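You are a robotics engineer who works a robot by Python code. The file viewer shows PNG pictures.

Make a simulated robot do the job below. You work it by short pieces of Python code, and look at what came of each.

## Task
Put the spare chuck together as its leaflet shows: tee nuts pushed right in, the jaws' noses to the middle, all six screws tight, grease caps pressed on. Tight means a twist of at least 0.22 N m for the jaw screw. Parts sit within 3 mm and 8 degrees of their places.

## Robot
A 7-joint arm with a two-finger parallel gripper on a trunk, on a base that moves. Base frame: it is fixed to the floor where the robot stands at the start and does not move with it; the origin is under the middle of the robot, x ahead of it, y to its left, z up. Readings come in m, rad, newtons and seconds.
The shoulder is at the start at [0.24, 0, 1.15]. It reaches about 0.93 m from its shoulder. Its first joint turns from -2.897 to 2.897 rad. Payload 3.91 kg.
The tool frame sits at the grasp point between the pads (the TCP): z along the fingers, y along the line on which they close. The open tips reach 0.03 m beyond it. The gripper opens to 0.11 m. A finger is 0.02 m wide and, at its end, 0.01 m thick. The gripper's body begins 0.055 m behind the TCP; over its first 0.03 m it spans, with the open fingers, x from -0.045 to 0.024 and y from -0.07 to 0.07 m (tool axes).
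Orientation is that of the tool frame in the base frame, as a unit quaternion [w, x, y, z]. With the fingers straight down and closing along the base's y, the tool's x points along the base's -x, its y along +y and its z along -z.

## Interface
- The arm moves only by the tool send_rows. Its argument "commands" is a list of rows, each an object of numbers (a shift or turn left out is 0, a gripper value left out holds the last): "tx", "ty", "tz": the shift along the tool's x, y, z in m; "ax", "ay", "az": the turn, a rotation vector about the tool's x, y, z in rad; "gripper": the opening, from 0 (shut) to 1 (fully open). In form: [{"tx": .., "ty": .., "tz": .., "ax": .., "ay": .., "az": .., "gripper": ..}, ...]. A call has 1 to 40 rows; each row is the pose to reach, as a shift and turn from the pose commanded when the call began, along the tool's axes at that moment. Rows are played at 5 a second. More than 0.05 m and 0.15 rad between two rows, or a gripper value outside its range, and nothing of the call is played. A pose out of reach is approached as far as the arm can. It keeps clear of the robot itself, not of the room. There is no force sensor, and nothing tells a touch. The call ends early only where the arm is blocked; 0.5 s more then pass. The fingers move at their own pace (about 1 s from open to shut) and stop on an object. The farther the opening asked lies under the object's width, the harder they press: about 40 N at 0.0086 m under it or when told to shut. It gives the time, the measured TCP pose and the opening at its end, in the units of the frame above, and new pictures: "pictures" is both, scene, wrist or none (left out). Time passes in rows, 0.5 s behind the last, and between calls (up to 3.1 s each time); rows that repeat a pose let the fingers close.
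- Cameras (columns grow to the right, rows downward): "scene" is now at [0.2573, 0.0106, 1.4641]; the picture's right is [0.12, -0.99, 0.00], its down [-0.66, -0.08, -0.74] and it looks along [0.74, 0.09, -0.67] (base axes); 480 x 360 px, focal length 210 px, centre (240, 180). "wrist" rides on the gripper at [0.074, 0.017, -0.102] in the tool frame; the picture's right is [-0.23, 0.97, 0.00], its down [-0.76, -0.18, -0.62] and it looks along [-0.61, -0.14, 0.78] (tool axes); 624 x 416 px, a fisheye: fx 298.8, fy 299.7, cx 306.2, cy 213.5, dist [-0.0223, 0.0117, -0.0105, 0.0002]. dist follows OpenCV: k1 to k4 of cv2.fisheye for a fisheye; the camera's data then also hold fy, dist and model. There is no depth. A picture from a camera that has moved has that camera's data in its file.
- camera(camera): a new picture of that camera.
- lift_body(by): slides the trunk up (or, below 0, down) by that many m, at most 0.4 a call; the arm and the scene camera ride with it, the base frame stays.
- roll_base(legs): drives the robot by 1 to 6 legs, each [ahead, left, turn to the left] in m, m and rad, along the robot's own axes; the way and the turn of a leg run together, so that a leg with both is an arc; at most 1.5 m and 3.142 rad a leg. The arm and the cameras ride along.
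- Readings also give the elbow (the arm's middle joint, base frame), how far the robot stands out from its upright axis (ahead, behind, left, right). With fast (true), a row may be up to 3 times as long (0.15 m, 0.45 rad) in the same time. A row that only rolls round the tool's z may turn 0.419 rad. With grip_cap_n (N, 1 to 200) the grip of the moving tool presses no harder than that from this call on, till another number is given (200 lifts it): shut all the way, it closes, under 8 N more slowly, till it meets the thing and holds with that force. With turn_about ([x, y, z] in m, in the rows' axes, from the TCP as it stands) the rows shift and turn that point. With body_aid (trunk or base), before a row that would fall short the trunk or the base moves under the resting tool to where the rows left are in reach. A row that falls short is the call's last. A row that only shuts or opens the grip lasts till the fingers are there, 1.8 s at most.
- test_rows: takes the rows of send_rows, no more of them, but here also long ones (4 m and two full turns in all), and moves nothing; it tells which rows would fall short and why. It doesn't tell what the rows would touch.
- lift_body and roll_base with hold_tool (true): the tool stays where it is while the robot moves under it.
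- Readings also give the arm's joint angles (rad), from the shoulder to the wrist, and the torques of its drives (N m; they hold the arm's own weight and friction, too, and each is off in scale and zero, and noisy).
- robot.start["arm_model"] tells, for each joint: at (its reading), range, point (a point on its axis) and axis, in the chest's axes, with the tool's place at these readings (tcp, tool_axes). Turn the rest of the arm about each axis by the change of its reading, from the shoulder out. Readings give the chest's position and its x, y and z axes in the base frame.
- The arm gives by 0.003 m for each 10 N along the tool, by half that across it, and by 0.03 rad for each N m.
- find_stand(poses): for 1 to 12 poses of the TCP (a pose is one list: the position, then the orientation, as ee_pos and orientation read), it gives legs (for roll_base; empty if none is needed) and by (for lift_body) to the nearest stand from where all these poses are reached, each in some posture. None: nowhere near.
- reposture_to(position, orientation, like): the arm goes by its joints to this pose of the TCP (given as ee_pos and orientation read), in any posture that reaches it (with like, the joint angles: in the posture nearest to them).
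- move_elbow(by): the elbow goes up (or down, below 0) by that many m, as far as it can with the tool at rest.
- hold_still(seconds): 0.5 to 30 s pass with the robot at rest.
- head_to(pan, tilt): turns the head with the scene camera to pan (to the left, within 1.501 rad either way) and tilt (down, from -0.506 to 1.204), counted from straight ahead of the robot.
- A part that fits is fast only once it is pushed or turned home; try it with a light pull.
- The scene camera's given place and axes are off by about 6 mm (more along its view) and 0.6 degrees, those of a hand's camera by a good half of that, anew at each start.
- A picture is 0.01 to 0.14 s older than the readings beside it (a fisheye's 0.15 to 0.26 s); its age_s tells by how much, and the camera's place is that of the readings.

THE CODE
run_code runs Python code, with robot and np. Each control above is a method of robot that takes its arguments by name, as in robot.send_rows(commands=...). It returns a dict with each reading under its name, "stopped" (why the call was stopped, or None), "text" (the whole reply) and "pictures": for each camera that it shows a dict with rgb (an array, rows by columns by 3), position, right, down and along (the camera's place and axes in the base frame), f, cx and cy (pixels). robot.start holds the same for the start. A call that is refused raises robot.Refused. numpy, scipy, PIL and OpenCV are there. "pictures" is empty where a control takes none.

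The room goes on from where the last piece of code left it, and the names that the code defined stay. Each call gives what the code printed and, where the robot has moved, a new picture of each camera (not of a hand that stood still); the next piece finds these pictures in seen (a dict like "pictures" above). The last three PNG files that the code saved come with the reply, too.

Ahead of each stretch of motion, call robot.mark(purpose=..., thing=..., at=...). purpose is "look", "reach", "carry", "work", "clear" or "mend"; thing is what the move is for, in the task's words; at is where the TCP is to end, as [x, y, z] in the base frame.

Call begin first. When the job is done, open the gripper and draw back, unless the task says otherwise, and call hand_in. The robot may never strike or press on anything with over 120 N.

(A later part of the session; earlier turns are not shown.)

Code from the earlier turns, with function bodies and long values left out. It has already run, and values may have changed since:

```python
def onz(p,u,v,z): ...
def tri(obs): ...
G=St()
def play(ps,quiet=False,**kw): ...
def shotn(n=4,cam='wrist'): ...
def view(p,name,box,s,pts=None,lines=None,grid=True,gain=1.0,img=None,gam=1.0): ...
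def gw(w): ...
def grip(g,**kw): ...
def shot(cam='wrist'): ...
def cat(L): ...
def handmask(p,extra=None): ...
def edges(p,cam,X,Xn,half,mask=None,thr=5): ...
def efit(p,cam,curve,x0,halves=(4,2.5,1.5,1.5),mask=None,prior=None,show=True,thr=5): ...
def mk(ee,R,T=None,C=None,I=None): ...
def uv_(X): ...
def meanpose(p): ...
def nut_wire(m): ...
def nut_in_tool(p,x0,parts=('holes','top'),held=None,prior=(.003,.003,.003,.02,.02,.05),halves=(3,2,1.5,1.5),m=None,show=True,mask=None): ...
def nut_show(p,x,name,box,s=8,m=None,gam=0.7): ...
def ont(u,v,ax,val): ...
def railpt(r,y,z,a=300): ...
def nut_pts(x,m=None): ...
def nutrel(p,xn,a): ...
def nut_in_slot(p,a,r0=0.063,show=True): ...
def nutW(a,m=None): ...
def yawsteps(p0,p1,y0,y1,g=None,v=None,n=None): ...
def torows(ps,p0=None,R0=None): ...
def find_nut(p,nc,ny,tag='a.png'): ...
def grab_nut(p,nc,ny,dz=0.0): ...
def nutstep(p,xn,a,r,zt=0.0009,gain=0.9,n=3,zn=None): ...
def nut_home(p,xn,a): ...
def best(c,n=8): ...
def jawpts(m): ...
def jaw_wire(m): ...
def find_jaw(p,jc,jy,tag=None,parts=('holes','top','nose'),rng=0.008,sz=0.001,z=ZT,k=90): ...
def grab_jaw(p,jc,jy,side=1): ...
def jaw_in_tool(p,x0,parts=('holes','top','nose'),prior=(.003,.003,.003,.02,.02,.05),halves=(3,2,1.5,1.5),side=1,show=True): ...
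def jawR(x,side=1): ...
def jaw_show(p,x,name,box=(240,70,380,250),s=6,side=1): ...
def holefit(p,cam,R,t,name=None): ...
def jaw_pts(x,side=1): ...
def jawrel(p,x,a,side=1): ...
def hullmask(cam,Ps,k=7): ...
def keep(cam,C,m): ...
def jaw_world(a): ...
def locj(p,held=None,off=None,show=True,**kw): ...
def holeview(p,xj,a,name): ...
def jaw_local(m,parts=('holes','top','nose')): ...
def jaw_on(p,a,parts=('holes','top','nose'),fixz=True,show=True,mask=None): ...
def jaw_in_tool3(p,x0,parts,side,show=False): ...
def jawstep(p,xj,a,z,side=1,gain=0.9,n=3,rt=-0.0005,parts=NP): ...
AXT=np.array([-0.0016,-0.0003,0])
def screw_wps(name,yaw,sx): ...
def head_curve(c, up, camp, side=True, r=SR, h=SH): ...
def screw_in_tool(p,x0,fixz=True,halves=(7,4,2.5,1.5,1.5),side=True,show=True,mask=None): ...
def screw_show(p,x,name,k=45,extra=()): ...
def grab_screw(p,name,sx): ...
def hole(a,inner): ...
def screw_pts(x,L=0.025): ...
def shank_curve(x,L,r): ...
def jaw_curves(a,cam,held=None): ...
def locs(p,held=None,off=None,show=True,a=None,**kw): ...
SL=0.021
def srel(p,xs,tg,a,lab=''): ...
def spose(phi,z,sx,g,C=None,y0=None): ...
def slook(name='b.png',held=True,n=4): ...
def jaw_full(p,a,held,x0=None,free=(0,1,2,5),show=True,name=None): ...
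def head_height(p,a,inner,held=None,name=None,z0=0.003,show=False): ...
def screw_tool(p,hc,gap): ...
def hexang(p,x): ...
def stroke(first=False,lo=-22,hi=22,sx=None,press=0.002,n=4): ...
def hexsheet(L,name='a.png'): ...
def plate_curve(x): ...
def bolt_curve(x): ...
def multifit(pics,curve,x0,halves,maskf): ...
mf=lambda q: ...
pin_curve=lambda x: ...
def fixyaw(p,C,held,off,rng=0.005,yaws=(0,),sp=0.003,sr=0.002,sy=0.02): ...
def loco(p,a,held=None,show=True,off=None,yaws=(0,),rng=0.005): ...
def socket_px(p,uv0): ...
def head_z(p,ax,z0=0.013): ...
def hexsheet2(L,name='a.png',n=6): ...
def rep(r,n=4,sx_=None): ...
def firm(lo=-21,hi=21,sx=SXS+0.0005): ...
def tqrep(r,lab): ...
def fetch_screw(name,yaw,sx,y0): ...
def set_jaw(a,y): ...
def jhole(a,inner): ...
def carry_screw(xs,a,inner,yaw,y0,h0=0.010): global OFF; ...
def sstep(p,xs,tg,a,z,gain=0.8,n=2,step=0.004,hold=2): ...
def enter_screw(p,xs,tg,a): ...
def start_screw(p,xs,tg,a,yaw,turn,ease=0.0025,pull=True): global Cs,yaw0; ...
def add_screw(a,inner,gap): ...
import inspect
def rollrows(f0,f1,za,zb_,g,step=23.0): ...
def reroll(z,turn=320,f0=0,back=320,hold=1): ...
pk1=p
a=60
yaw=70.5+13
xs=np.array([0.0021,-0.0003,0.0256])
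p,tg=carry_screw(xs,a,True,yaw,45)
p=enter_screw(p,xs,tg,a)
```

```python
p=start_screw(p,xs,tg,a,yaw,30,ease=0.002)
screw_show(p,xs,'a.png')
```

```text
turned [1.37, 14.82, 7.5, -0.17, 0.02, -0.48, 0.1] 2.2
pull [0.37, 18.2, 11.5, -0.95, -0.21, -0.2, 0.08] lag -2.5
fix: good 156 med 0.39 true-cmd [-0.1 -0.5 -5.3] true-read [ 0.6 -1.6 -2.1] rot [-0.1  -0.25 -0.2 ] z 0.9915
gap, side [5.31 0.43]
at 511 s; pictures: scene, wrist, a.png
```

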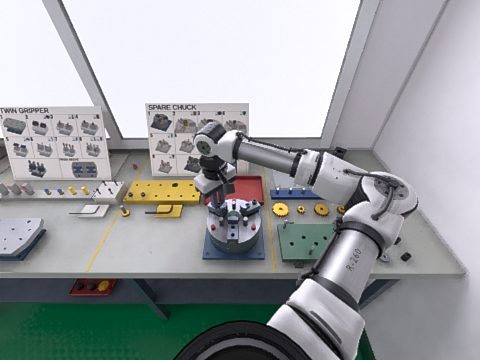

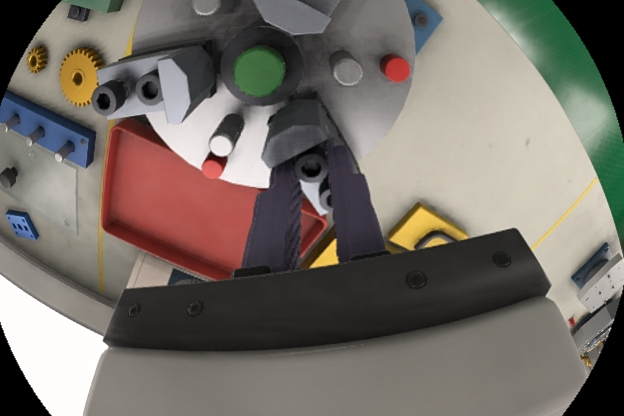

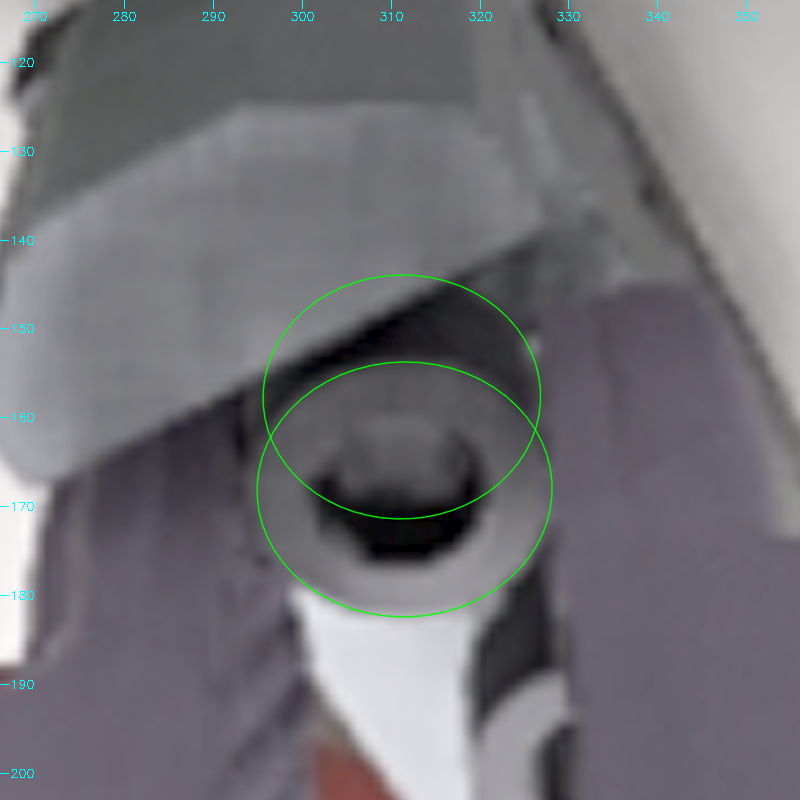

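```python
add_screw(60,True,0.0037)
robot.mark(purpose='clear',thing='jaw screw',at=(G.p+[0,0,0.03]).tolist())
play([(G.p-[0,0,0.002],G.R,gw(0.023))],quiet=True);grip(gw(0.023),quiet=True)
p,xs=fetch_screw('s5',140,-0.0016,yaw-30)
print(xs,G.last['grip_width'],G.last['joint angles'])
```

```text
every row is in reach
efit n 40 / 42 med px 0.17 x [-2.4   1.84 48.  ]
expected [ 0.5152 -0.004  47.9974]
t 518.2 hand [0.6981 0.4342 0.9042] hand-cmd mm [-1.8  0.4 -0.9] read-cmd [-1.5  0.3  0.2] rot deg [-0.03 -0.12 -0.31] w 0.0146 stop None
  q [-0.14, 1.508, -1.595, 0.888, 1.536, -1.513, -1.216] tq [0.71, 25.46, 8.49, -0.34, -0.19, 0.01, 0.02] chest z 1.1565
efit n 16 / 42 med px 0.24 x [-1.61 -0.63 25.37]
efit n 16 / 42 med px 0.19 x [-1.26 -0.49 24.76]
[-0.0016 -0.0003  0.0254] 0.0146 [-0.14, 1.508, -1.595, 0.888, 1.536, -1.513, -1.216]
at 518 s; pictures: scene, wrist, b.png
```

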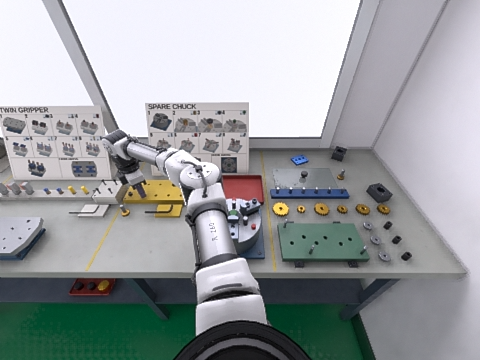

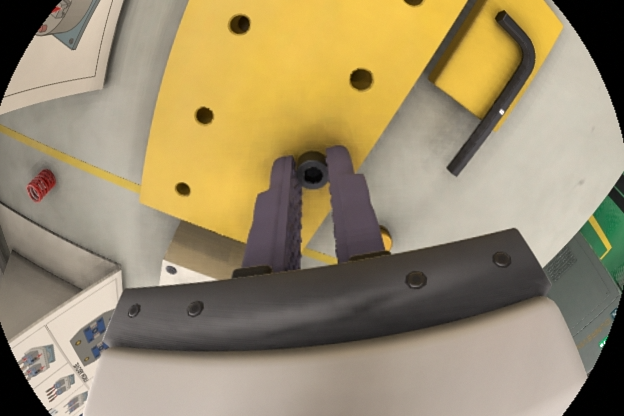

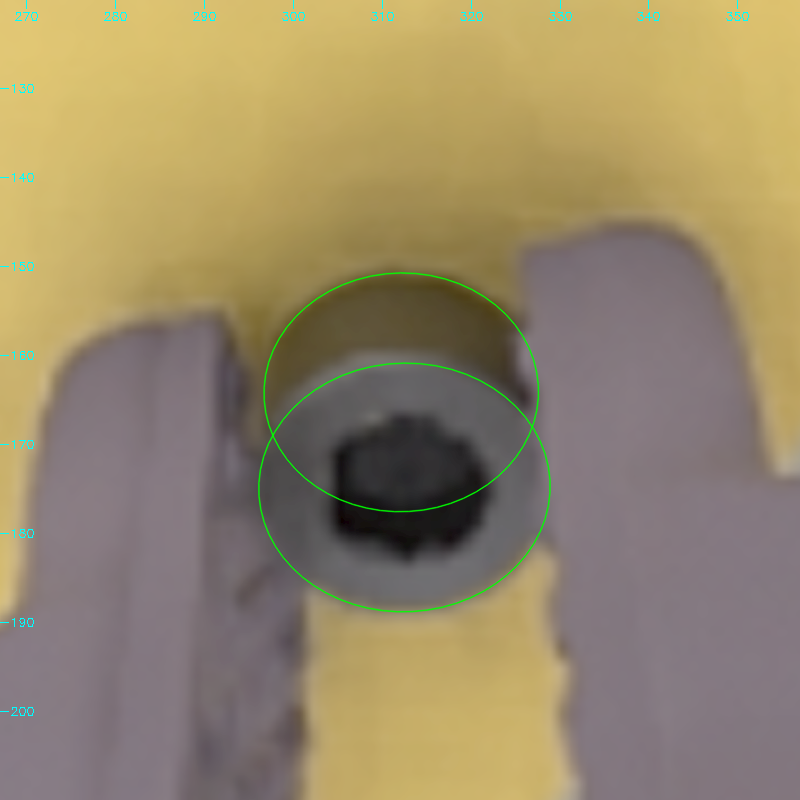

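```python
pk2=p
a=180;yaw=238;xs=np.array([-0.0016,-0.0003,0.0252])
p,tg=carry_screw(xs,a,False,yaw,140)
print(G.last['joint angles'])
screw_show(p,xs,'a.png',k=70)
```

```text
every row is in reach
fix: good 215 med 0.3 true-cmd [ 0.8 -0.5 -2.2] true-read [ 1.3  1.  -0.9] rot [ 0.03 -0.09  0.04] z 1.0168
efit n 16 / 42 med px 0.1 x [-1.53 -0.94 25.2 ]
 tip-hole (r,y,z) mm [0.52 1.46 7.75]
[1.101, 1.532, -1.379, 2.344, 1.681, -1.733, -2.709]
at 523 s; pictures: scene, wrist, a.png
```

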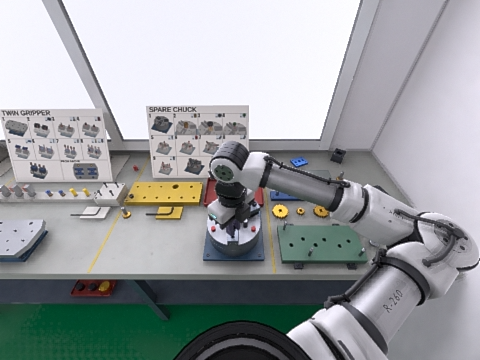

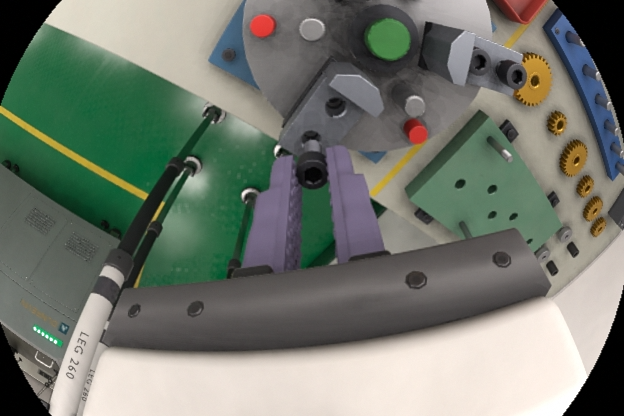

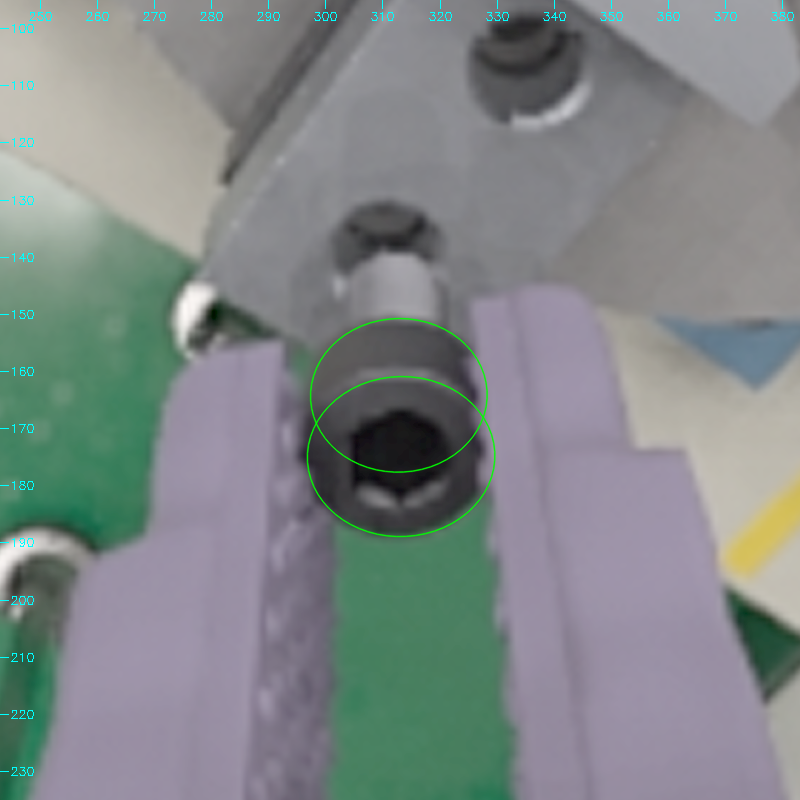

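```python
p=enter_screw(p,xs,tg,a)
print(p.get('in'),G.p,G.last['ee_pos'])
screw_show(p,xs,'a.png')
```

```text
want 2.0 lag [-2.2  0.2 -1.4] read lag z 0.0 tq [1.01, 14.38, 9.26, -1.01, -0.25, 0.11, 0.0] None score 174  tip-hole (r,y,z) mm [-1.28 -0.17  2.8 ]
want 1.6 lag [-1.   0.4 -2.2] read lag z -0.8 tq [0.23, 14.4, 9.25, -1.15, -0.17, -0.04, 0.05] None score 197  tip-hole (r,y,z) mm [0.79 0.21 0.87]
want -5.0 lag [-0.2 -0.3 -2.3] read lag z -1.1 tq [0.71, 13.88, 9.21, -0.77, -0.28, 0.16, 0.02] None score 180  tip-hole (r,y,z) mm [ 1.07 -0.67 -5.17]
want -15.0 lag [-1.4 -0.5 -0.1] read lag z -0.8 tq [0.94, 14.53, 9.3, -0.41, -0.31, 0.07, 0.09] None score 171  tip-hole (r,y,z) mm [ -0.51  -0.48 -12.7 ]
fix: good 165 med 0.36 true-cmd [1.3 1.  3.8] true-read [4.4 2.1 0.2] rot [ 0.02 -0.22 -0.07] z 0.9925
want -20.5 lag [-1.5 -0.8  3.8] read lag z 4.6 tq [0.67, 13.59, 6.89, -1.49, -1.1, 0.57, 0.06] None score 165  tip-hole (r,y,z) mm [ -0.44  -0.6  -16.62]
True [0.5438 0.0454 0.9886] [0.5401, 0.0442, 0.9932]
at 527 s; pictures: scene, wrist, a.png
```

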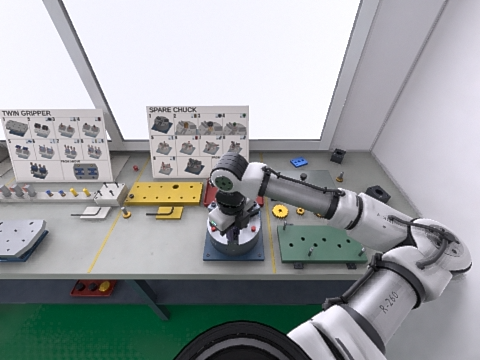

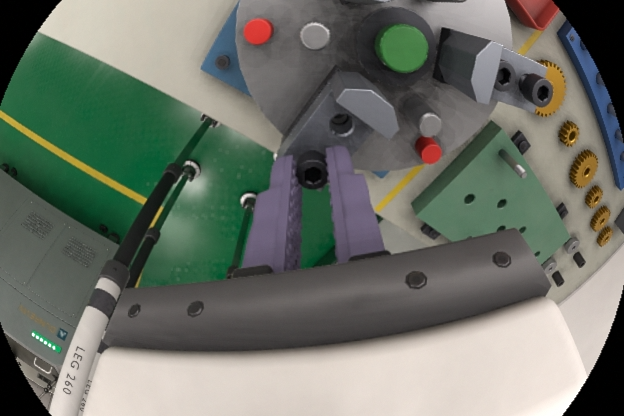

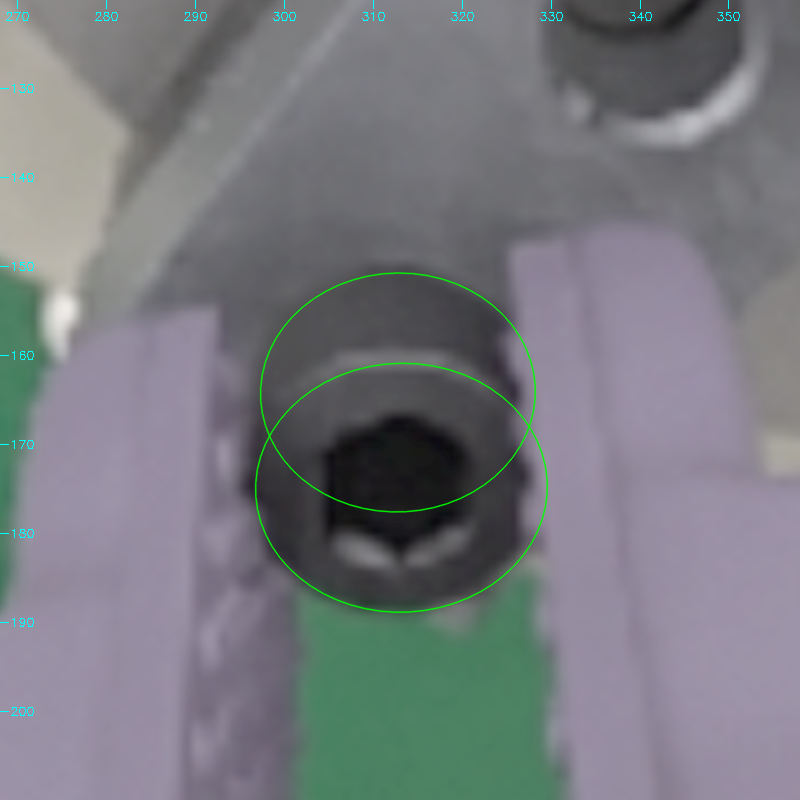

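```python
yaw0=yaw;Cs=G.p+G.R@(xs-AXT)*[1,1,0];SXS=xs[0];z0=G.p[2]
ps=rollrows(0,320,z0+0.001,z0+0.0025,0.0)
print(robot.test_rows(commands=torows(ps))['text'])
robot.mark(purpose='work',thing='jaw screw',at=G.p.tolist())
r=play(ps+[ps[-1]]*2,fast=True,quiet=True);print(r['time'],r['joint angles'],r['joint torques'],'lag',np.round((r['ee_pos']-G.p)*1e3,1),r['stopped'])
p=shotn(4);loco(p,180,screw_pts(xs,0.005),yaws=(0,2));print('gap, side',np.round(head_z(p,tg),2))
y=jaw_full(p,180,screw_pts(xs,0.005),name='a.png',free=(0,1,5));print(y*1e3)
```

```text
every row is in reach
530.1 [1.115, 1.634, -1.496, 2.354, 1.669, -1.585, 2.869] [-0.38, 13.63, 9.88, -1.39, -0.35, 0.99, 0.07] lag [-0.8 -0.8  0.3] None
fix: good 184 med 0.3 true-cmd [-0.2  0.1 -2.1] true-read [ 0.9  1.3 -1.2] rot [-0.19  0.03  1.69] z 0.9891
gap, side [ 2.13 -0.12]
efit n 53 / 102 med px 0.21 x [-0.6  -0.34 -4.41]
[-0.5986 -0.3446 -4.412 ]
at 530 s; pictures: scene, wrist, a.png
```

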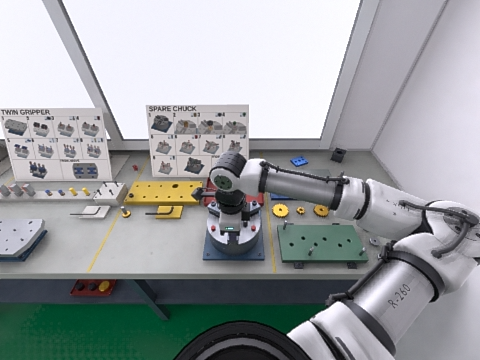

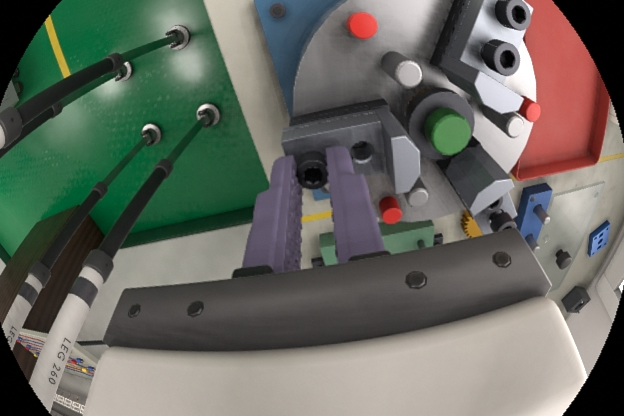

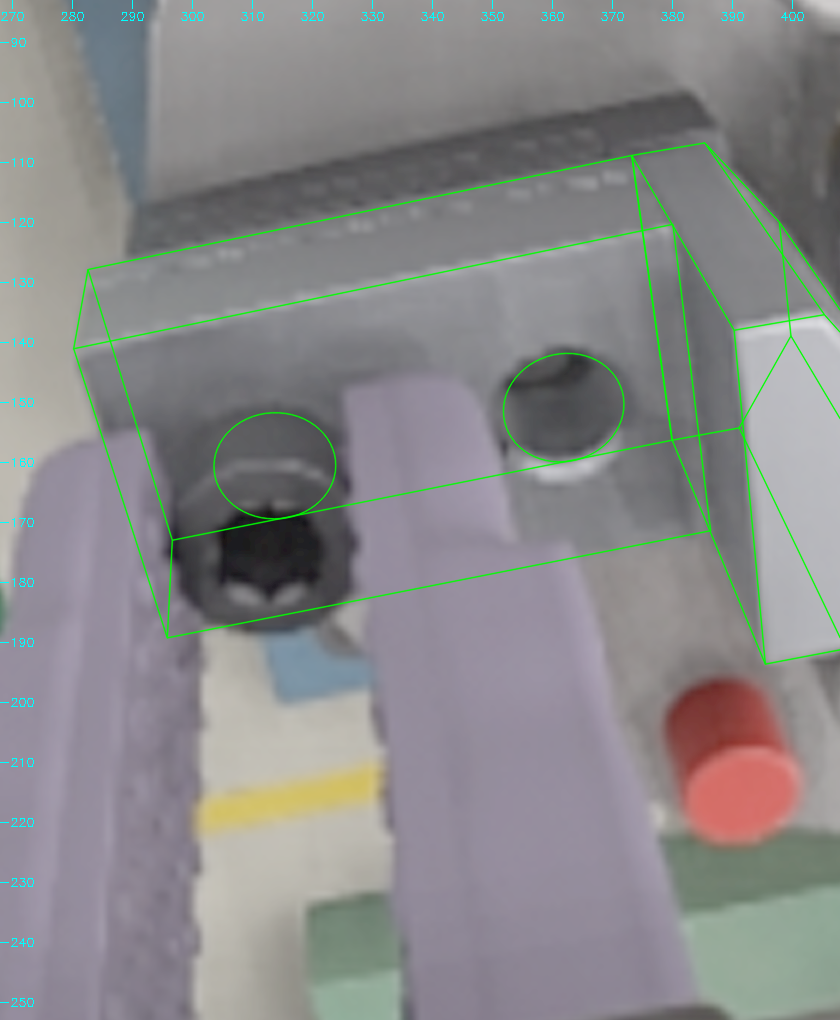

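```python
r=reroll(G.p[2]-0.0003,hold=0)
if not r['stopped']: r=reroll(G.p[2]-0.0005,hold=0)
if not r['stopped']: r=reroll(G.p[2]-0.0003,turn=300,hold=2)
p=shotn(4);loco(p,180,screw_pts(xs,0.005),yaws=(0,2));print('gap, side',np.round(head_z(p,tg),2))
y=jaw_full(p,180,screw_pts(xs,0.005),name='a.png',free=(0,1,5));print(y*1e3)
```

```text
538.0 w 0.0154 q7 2.869 [0.77, 15.24, 10.77, -0.99, -0.17, 0.16, 0.07] lag [-1.3 -0.5 -0. ] None
545.8 w 0.0147 q7 2.84 [0.85, 15.0, 11.17, -2.19, -0.19, -0.05, 0.01] lag [-1.3  1.4 -1.3] None
554.0 w 0.0149 q7 2.501 [0.82, 14.11, 10.68, -2.07, -0.35, 0.24, -0.02] lag [-1.8  1.3 -0.9] None
fix: good 180 med 0.21 true-cmd [-0.7  1.8 -2.9] true-read [ 0.9  0.3 -1.6] rot [-0.07  0.15  0.59] z 0.9871
gap, side [-0.98  0.76]
efit n 39 / 102 med px 0.18 x [-0.58 -0.37  0.99]
[-0.5815 -0.3732  0.989 ]
at 554 s; pictures: scene, wrist, a.png
```

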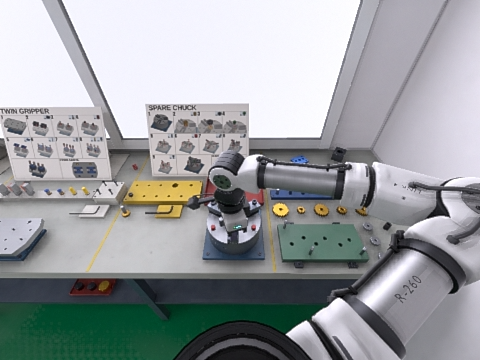

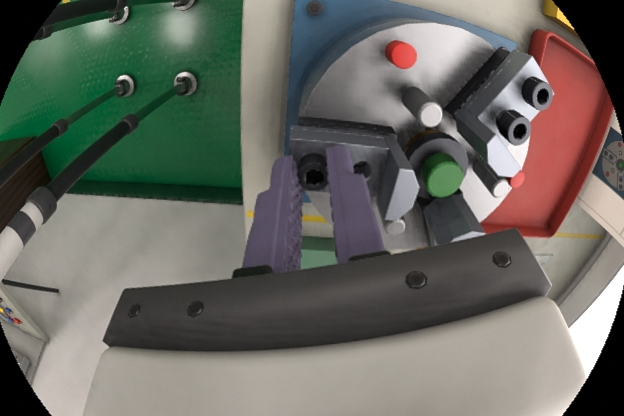

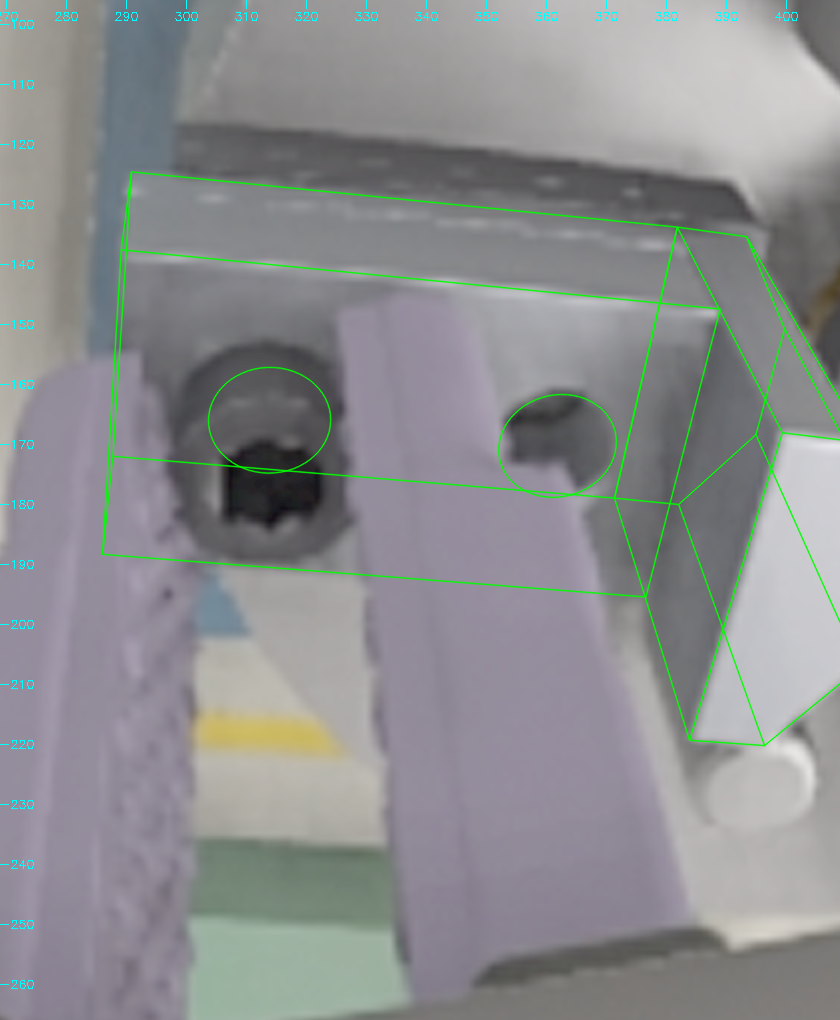

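```python
print(uv_(G.last['elbow']),G.last['joint angles'])
add_screw(180,False,0.0004)
robot.mark(purpose='clear',thing='jaw screw',at=(G.p+[0,0,0.03]).tolist())
grip(gw(0.023),quiet=True)
p,xs=fetch_screw('s6',20,-0.0056,-62)
print(xs,G.last['grip_width'],G.last['joint angles'])
```

```text
[ 0.3888 -0.3794  1.2393] [1.119, 1.787, -1.552, 2.354, 1.737, -1.435, 2.501]
every row is in reach
efit n 42 / 42 med px 0.21 x [-5.19 -3.59 46.6 ]
expected [-3.783  -0.3665 46.604 ]
t 561.5 hand [0.6889 0.4785 0.9052] hand-cmd mm [-1.1  1.   0.1] read-cmd [-0.5 -1.2  0.7] rot deg [-0.09 -0.07 -0.14] w 0.0146 stop None
  q [-0.318, 1.564, -1.733, 0.649, 1.695, -1.47, 0.805] tq [0.9, 26.6, 7.01, -1.47, -0.23, -0.04, 0.05] chest z 1.1525
efit n 16 / 42 med px 0.41 x [-5.49 -0.42 25.87]
efit n 15 / 42 med px 0.22 x [-4.1  -0.   23.33]
[-0.0055 -0.0003  0.0259] 0.0146 [-0.318, 1.564, -1.733, 0.649, 1.695, -1.47, 0.805]
at 562 s; pictures: scene, wrist, b.png
```

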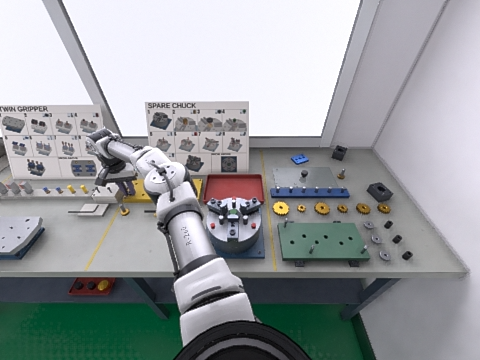

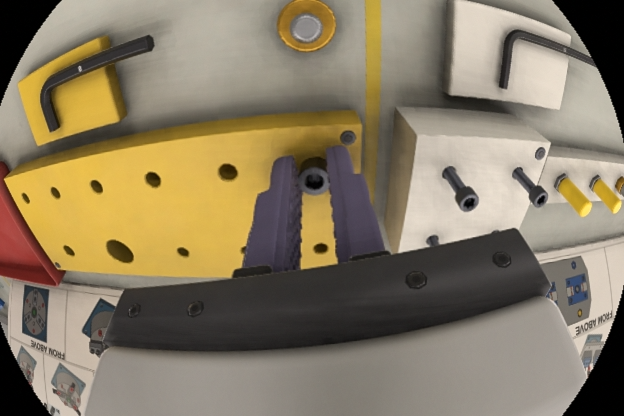

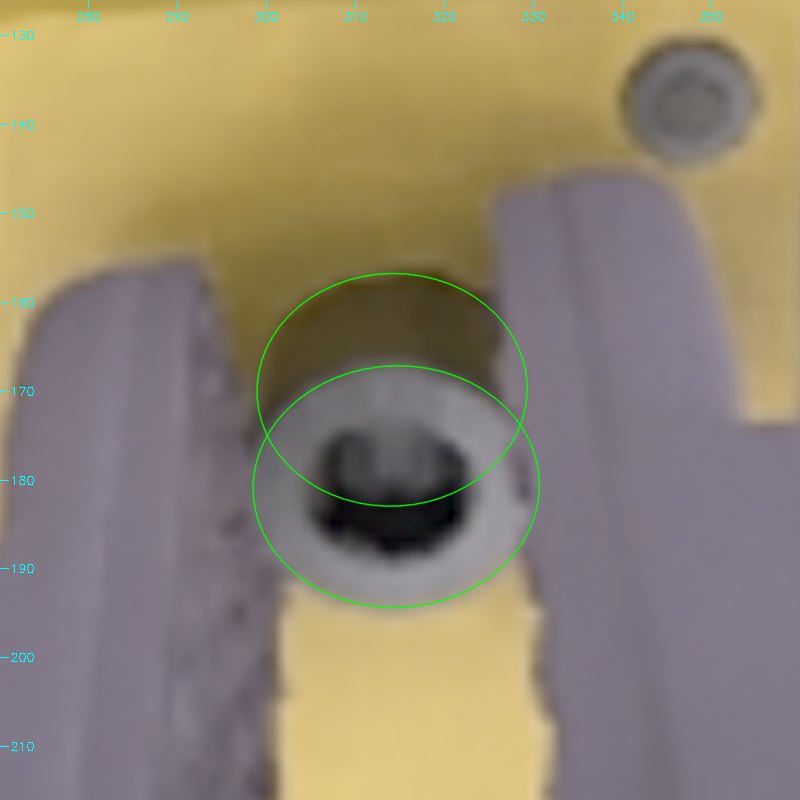

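```python
pk3=p
a=180;yaw=10.5+13;xs=np.array([-0.0053,-0.0003,0.0254])
p,tg=carry_screw(xs,a,True,yaw,20)
print(G.last['joint angles'])
screw_show(p,xs,'a.png',k=70)
```

```text
every row is in reach
fix: good 150 med 0.31 true-cmd [-1.7 -1.8 -0.6] true-read [-0.  -1.7  0.9] rot [-0.02  0.05 -0.07] z 1.0187
efit n 13 / 42 med px 0.13 x [-5.36 -0.78 25.4 ]
 tip-hole (r,y,z) mm [0.46 1.33 9.41]
[1.103, 1.765, -1.438, 2.269, 1.803, -1.545, 0.958]
at 566 s; pictures: scene, wrist, a.png
```

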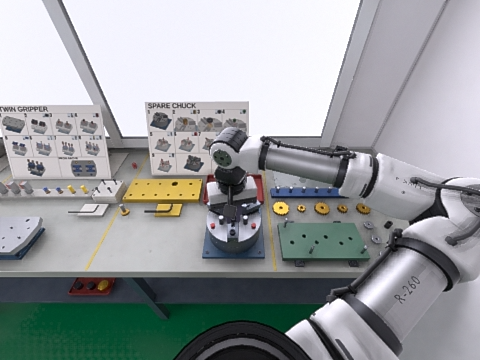

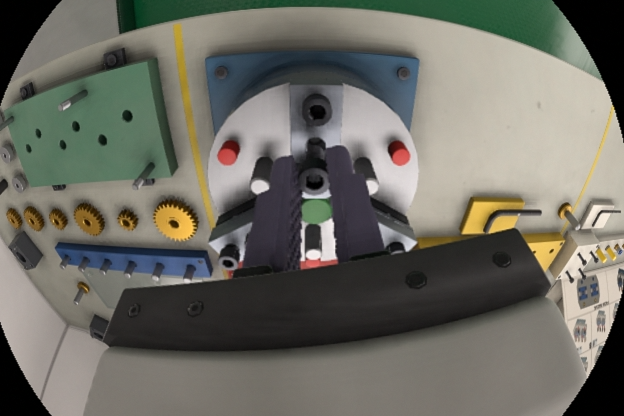

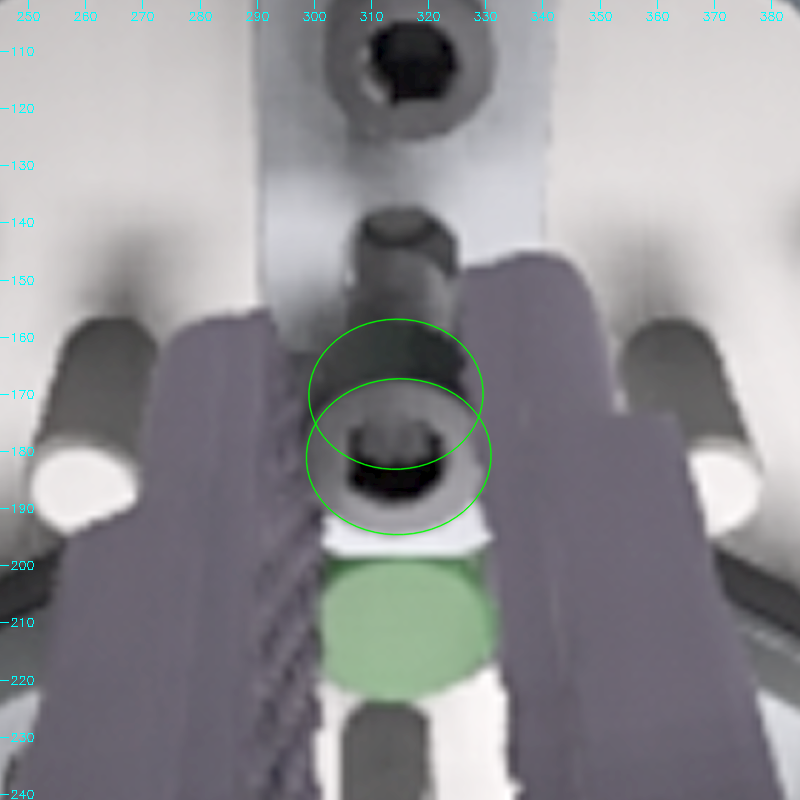

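```python
p=enter_screw(p,xs,tg,a)
print(p.get('in'),G.p,G.last['ee_pos'])
screw_show(p,xs,'a.png')
```

```text
want 2.0 lag [ 2.5  0.7 -1.1] read lag z 0.5 tq [0.77, 14.56, 9.77, -1.93, -0.16, -0.06, 0.03] None score 147  tip-hole (r,y,z) mm [ 0.39 -0.55  1.52]
want -5.0 lag [ 2.7  0.8 -1.2] read lag z 0.0 tq [0.4, 14.0, 9.36, -2.03, -0.14, 0.14, 0.05] None score 172  tip-hole (r,y,z) mm [ 0.11  0.04 -5.11]
want -15.0 lag [1.7 1.8 1.7] read lag z 0.5 tq [1.1, 14.47, 9.26, -1.61, -0.26, 0.11, 0.05] None score 150  tip-hole (r,y,z) mm [ -0.59   0.93 -12.16]
None [0.5658 0.0487 0.9955] [0.5642, 0.0473, 0.996]
at 569 s; pictures: scene, wrist, a.png
```

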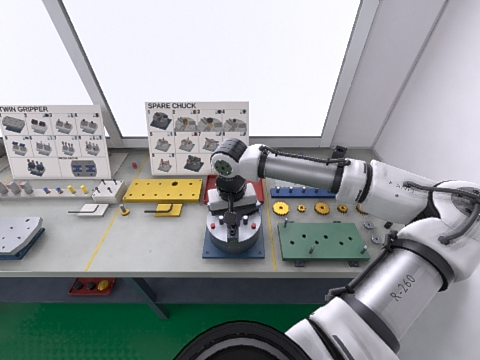

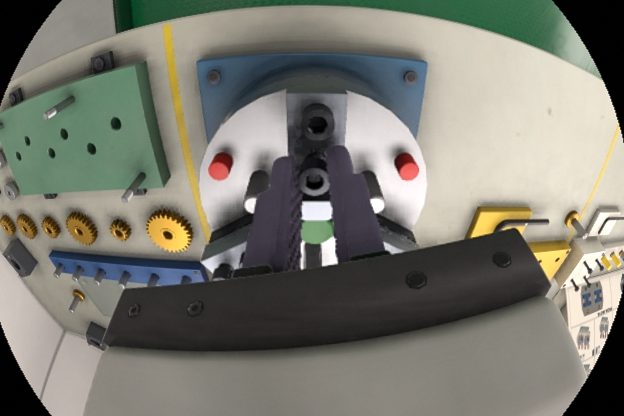

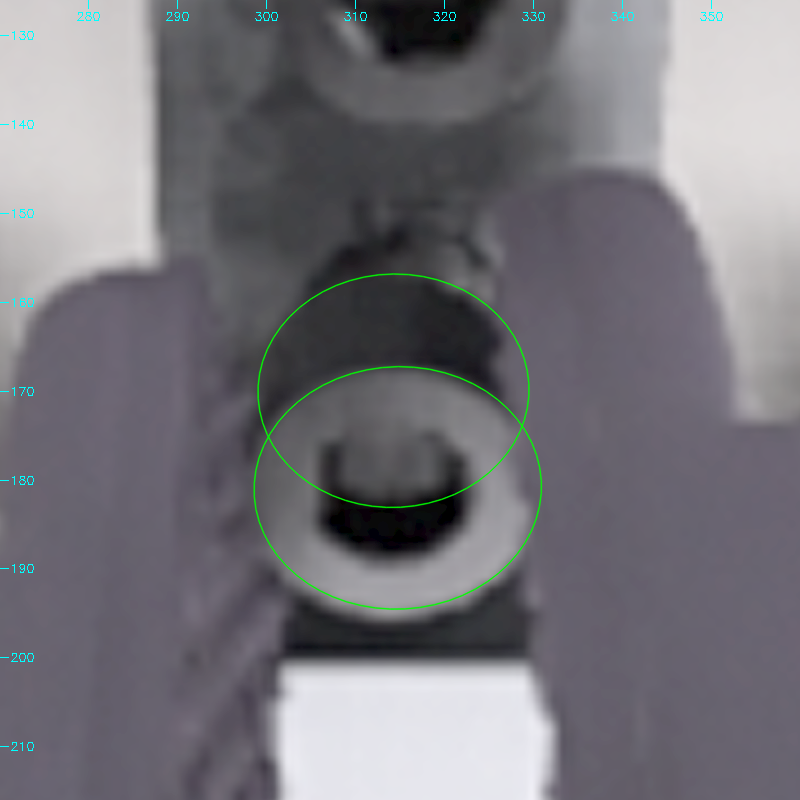

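```python
q=G.p.copy();q[2]=0.9892
r=play([(G.p+(q-G.p)*0.5,G.R,0.0),(q,G.R,0.0),(q,G.R,0.0)],quiet=True);print(r['ee_pos'],r['joint torques'])
p=shotn(3);loco(p,None,screw_pts(xs,SL),show=False);e=srel(p,xs,tg,a)
if e[2]<-0.0148 and r['ee_pos'][2]<0.9955:
    p=start_screw(p,xs,tg,a,yaw,30,ease=0.0015)
screw_show(p,xs,'a.png')
```

```text
[0.5639, 0.0478, 0.9942] [-0.32, 13.39, 6.74, -0.67, -0.03, 0.56, 0.08]
 tip-hole (r,y,z) mm [ -0.54   0.12 -17.51]
turned [0.0, 13.88, 7.93, -1.27, -0.13, 0.69, 0.07] 2.5
pull [-0.51, 15.07, 13.17, -2.66, 0.07, 0.57, 0.04] lag -2.4
fix: good 148 med 0.29 true-cmd [-1.3 -0.3 -5. ] true-read [-1.4 -0.4 -2.1] rot [ 0.04 -0.    0.13] z 0.991
gap, side [ 3.87 -0.22]
at 571 s; pictures: scene, wrist, a.png
```

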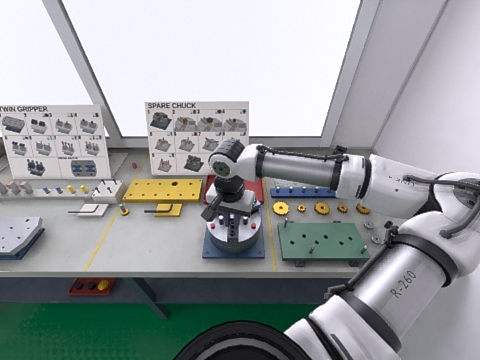

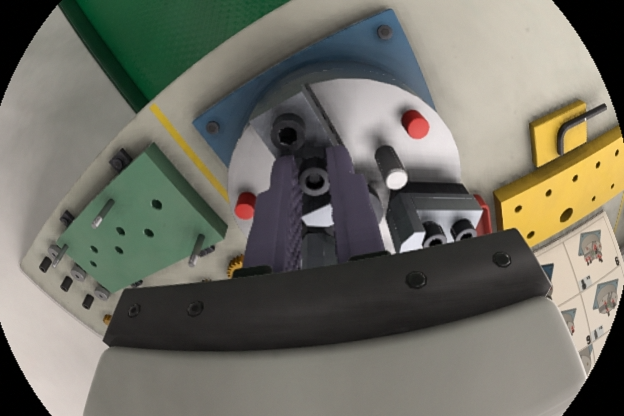

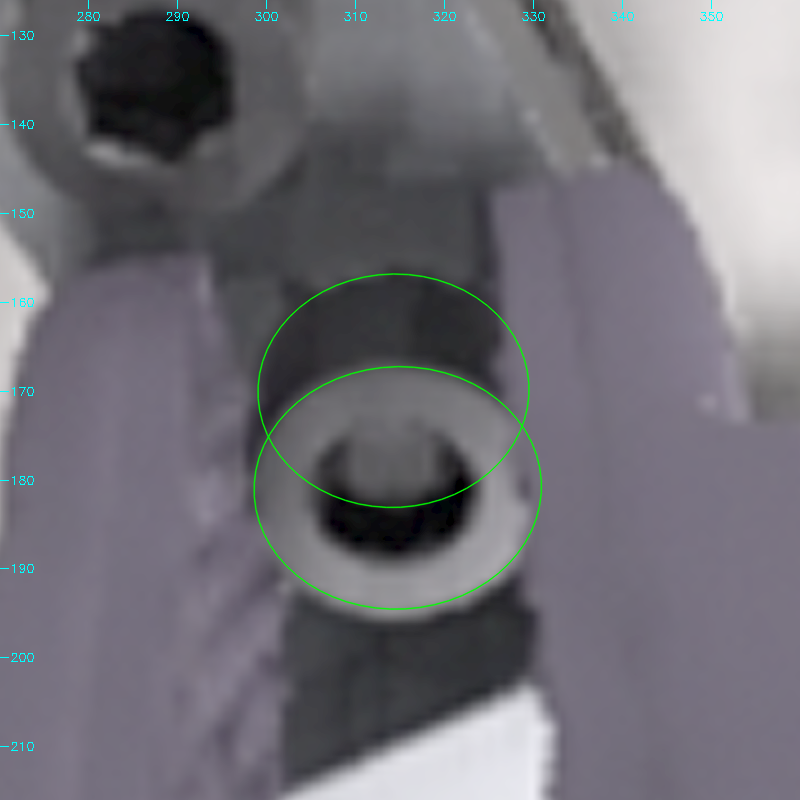

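```python
add_screw(180,True,0.0036)
view(pk2,'a.png',(420,0,580,190),6,gam=0.6)
view(pk3,'b.png',(10,20,170,150),7,gam=0.6)
print(pk1['id'],pk2['id'],pk3['id'],len(G.pics))
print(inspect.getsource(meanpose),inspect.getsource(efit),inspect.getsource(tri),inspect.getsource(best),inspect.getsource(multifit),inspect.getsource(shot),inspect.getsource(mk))
```

```text
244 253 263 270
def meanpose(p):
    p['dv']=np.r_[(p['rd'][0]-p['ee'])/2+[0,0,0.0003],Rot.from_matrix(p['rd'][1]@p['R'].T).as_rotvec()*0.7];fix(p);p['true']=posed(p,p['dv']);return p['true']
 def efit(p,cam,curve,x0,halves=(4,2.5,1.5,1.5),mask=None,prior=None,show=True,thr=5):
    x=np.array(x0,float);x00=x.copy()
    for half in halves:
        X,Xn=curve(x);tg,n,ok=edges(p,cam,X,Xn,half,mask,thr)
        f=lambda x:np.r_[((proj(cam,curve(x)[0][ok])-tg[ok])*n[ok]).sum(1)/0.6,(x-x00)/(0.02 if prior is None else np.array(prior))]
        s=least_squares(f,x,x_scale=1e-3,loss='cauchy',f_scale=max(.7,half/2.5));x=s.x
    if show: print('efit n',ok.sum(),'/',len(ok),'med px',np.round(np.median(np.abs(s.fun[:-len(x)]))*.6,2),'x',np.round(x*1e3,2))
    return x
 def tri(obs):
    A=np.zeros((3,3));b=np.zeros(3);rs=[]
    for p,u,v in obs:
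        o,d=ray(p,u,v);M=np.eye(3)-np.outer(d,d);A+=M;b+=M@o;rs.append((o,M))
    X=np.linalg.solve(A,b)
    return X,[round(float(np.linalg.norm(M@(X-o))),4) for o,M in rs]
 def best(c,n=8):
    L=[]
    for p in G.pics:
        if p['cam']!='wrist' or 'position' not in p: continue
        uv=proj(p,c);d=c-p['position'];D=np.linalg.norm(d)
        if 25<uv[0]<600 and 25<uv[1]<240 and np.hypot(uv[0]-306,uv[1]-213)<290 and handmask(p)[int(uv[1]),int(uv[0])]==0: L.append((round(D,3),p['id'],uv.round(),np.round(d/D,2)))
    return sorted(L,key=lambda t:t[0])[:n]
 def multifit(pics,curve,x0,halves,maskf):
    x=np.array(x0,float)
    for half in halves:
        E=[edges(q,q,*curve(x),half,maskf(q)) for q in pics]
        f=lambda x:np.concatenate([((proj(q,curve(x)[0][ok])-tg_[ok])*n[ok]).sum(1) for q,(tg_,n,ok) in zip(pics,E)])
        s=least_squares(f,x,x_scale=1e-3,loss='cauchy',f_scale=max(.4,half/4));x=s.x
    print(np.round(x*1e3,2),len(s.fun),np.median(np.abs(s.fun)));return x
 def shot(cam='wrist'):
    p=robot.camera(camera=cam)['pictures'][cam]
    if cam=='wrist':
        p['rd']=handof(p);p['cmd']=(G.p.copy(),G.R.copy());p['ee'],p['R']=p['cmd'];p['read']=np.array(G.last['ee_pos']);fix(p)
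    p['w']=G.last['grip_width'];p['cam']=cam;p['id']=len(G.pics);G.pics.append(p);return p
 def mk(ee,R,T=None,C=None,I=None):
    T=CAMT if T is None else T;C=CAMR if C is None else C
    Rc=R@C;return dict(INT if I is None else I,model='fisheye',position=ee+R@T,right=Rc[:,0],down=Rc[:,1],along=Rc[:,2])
at 571 s; pictures: a.png, b.png
```

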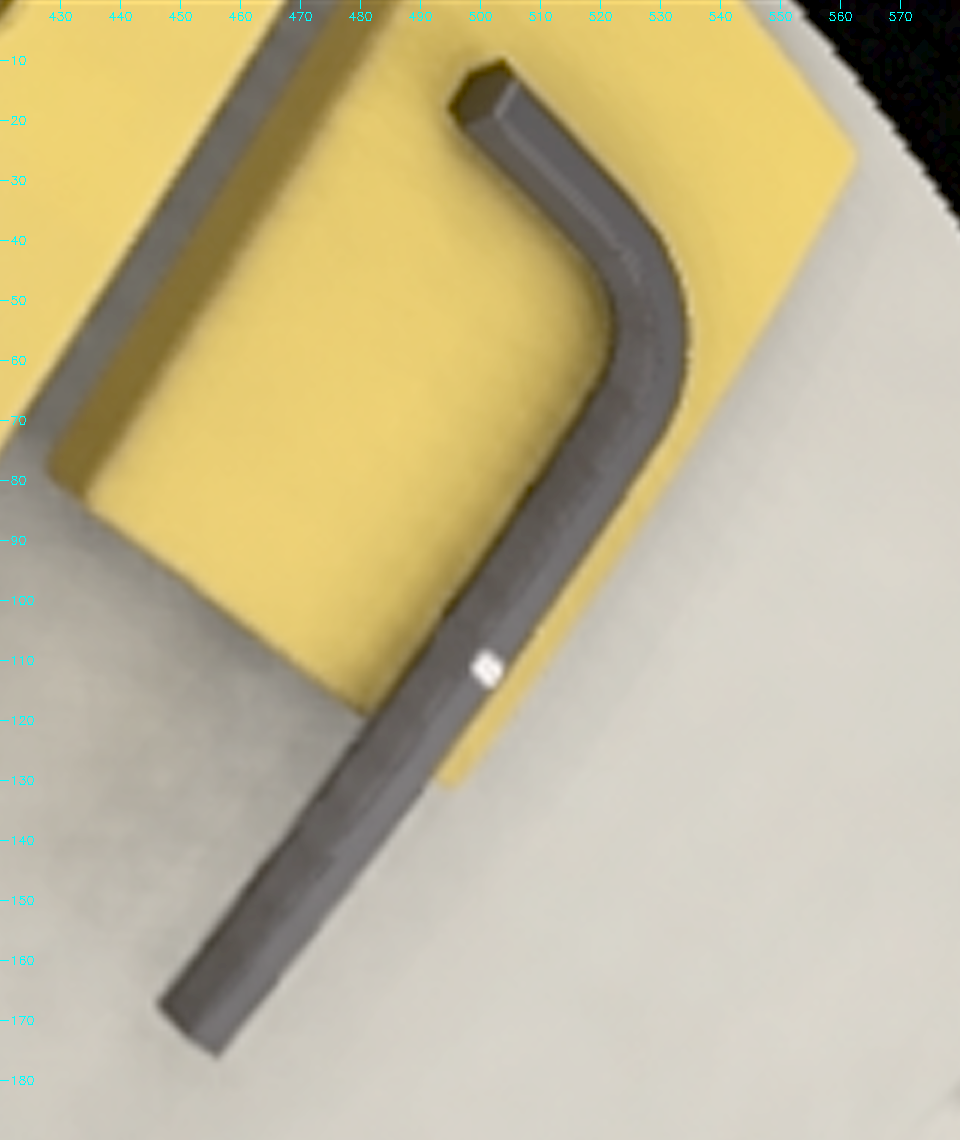

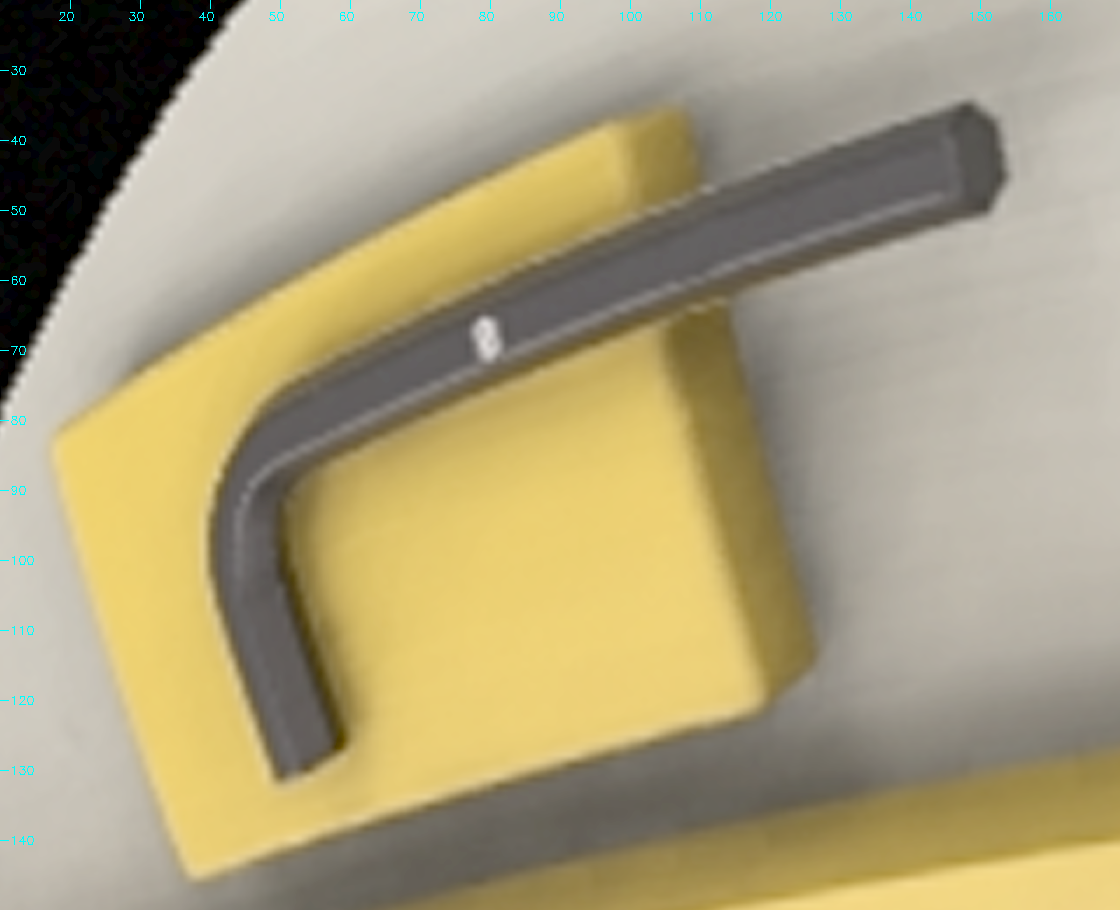

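```python
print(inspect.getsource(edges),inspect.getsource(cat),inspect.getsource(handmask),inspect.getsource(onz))
X8,e=tri([(pk2,501,111.2),(pk3,79.3,68.3)]);print(uv_(X8),e)
for nm,o in dict(padA=[(pk2,563,25.5),(pk3,17.3,83)],padB=[(pk2,495.5,131.7),(pk3,99,37.5)],padC=[(pk2,434,83),(pk3,118.5,121)],longend=[(pk2,454,174),(pk3,145.7,43.7)],shortend=[(pk2,504.5,16.5),(pk3,52,130)]).items():
    X,e=tri(o);print(nm,uv_(X),e)
print(uv_(onz(pk3,37.5,145.7,0.856)))
for t in best(X8,14):print(t)
```

```text
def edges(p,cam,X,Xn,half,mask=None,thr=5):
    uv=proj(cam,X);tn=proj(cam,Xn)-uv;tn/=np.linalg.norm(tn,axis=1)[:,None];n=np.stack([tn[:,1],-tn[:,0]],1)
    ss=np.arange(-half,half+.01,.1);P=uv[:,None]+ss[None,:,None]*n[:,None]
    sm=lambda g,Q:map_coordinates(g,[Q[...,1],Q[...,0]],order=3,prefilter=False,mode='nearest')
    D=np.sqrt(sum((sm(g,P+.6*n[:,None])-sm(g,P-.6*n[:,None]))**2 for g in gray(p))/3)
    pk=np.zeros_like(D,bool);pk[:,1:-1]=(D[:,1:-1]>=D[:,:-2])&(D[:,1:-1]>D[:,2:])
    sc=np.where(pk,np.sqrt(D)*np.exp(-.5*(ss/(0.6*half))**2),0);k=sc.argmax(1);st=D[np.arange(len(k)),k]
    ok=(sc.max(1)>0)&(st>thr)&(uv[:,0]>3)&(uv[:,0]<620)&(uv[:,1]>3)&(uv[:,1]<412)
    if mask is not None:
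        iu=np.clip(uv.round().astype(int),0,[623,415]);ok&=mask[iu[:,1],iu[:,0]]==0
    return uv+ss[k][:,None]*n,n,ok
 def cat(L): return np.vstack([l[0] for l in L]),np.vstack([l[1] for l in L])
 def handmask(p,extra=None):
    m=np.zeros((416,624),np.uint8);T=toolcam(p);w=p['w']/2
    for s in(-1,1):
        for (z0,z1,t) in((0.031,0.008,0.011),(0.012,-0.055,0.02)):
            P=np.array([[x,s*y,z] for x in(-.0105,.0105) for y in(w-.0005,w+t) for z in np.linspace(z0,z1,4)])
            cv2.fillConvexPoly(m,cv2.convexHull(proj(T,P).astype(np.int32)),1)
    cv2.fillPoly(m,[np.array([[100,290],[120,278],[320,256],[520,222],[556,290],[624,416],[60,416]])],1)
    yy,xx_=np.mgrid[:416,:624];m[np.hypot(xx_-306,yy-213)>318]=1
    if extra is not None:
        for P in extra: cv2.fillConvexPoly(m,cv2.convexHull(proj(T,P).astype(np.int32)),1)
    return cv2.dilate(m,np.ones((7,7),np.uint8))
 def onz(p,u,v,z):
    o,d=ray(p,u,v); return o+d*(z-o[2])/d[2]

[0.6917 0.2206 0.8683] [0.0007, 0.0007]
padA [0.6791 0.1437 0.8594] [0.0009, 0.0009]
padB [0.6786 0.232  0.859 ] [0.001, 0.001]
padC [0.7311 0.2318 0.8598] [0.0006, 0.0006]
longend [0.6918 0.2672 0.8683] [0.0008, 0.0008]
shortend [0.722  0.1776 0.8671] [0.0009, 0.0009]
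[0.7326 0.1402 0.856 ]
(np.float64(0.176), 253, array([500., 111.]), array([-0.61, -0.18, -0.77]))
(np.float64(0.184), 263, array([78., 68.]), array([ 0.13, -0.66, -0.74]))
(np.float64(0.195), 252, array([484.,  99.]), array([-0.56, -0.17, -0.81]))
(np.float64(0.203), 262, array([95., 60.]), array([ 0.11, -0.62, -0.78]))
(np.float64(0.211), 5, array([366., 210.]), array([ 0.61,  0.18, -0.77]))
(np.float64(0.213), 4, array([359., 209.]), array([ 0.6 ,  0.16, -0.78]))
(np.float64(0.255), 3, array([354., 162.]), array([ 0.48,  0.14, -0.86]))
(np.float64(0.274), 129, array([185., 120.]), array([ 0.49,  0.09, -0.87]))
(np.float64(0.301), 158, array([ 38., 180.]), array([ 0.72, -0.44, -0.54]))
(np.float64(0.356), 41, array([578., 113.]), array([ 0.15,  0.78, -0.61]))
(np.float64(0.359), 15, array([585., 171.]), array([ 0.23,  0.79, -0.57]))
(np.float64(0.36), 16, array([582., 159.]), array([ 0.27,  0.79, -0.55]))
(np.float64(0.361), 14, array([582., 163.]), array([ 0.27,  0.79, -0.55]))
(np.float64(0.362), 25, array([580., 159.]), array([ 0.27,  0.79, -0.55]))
at 571 s; pictures: none, as the robot has not moved
```

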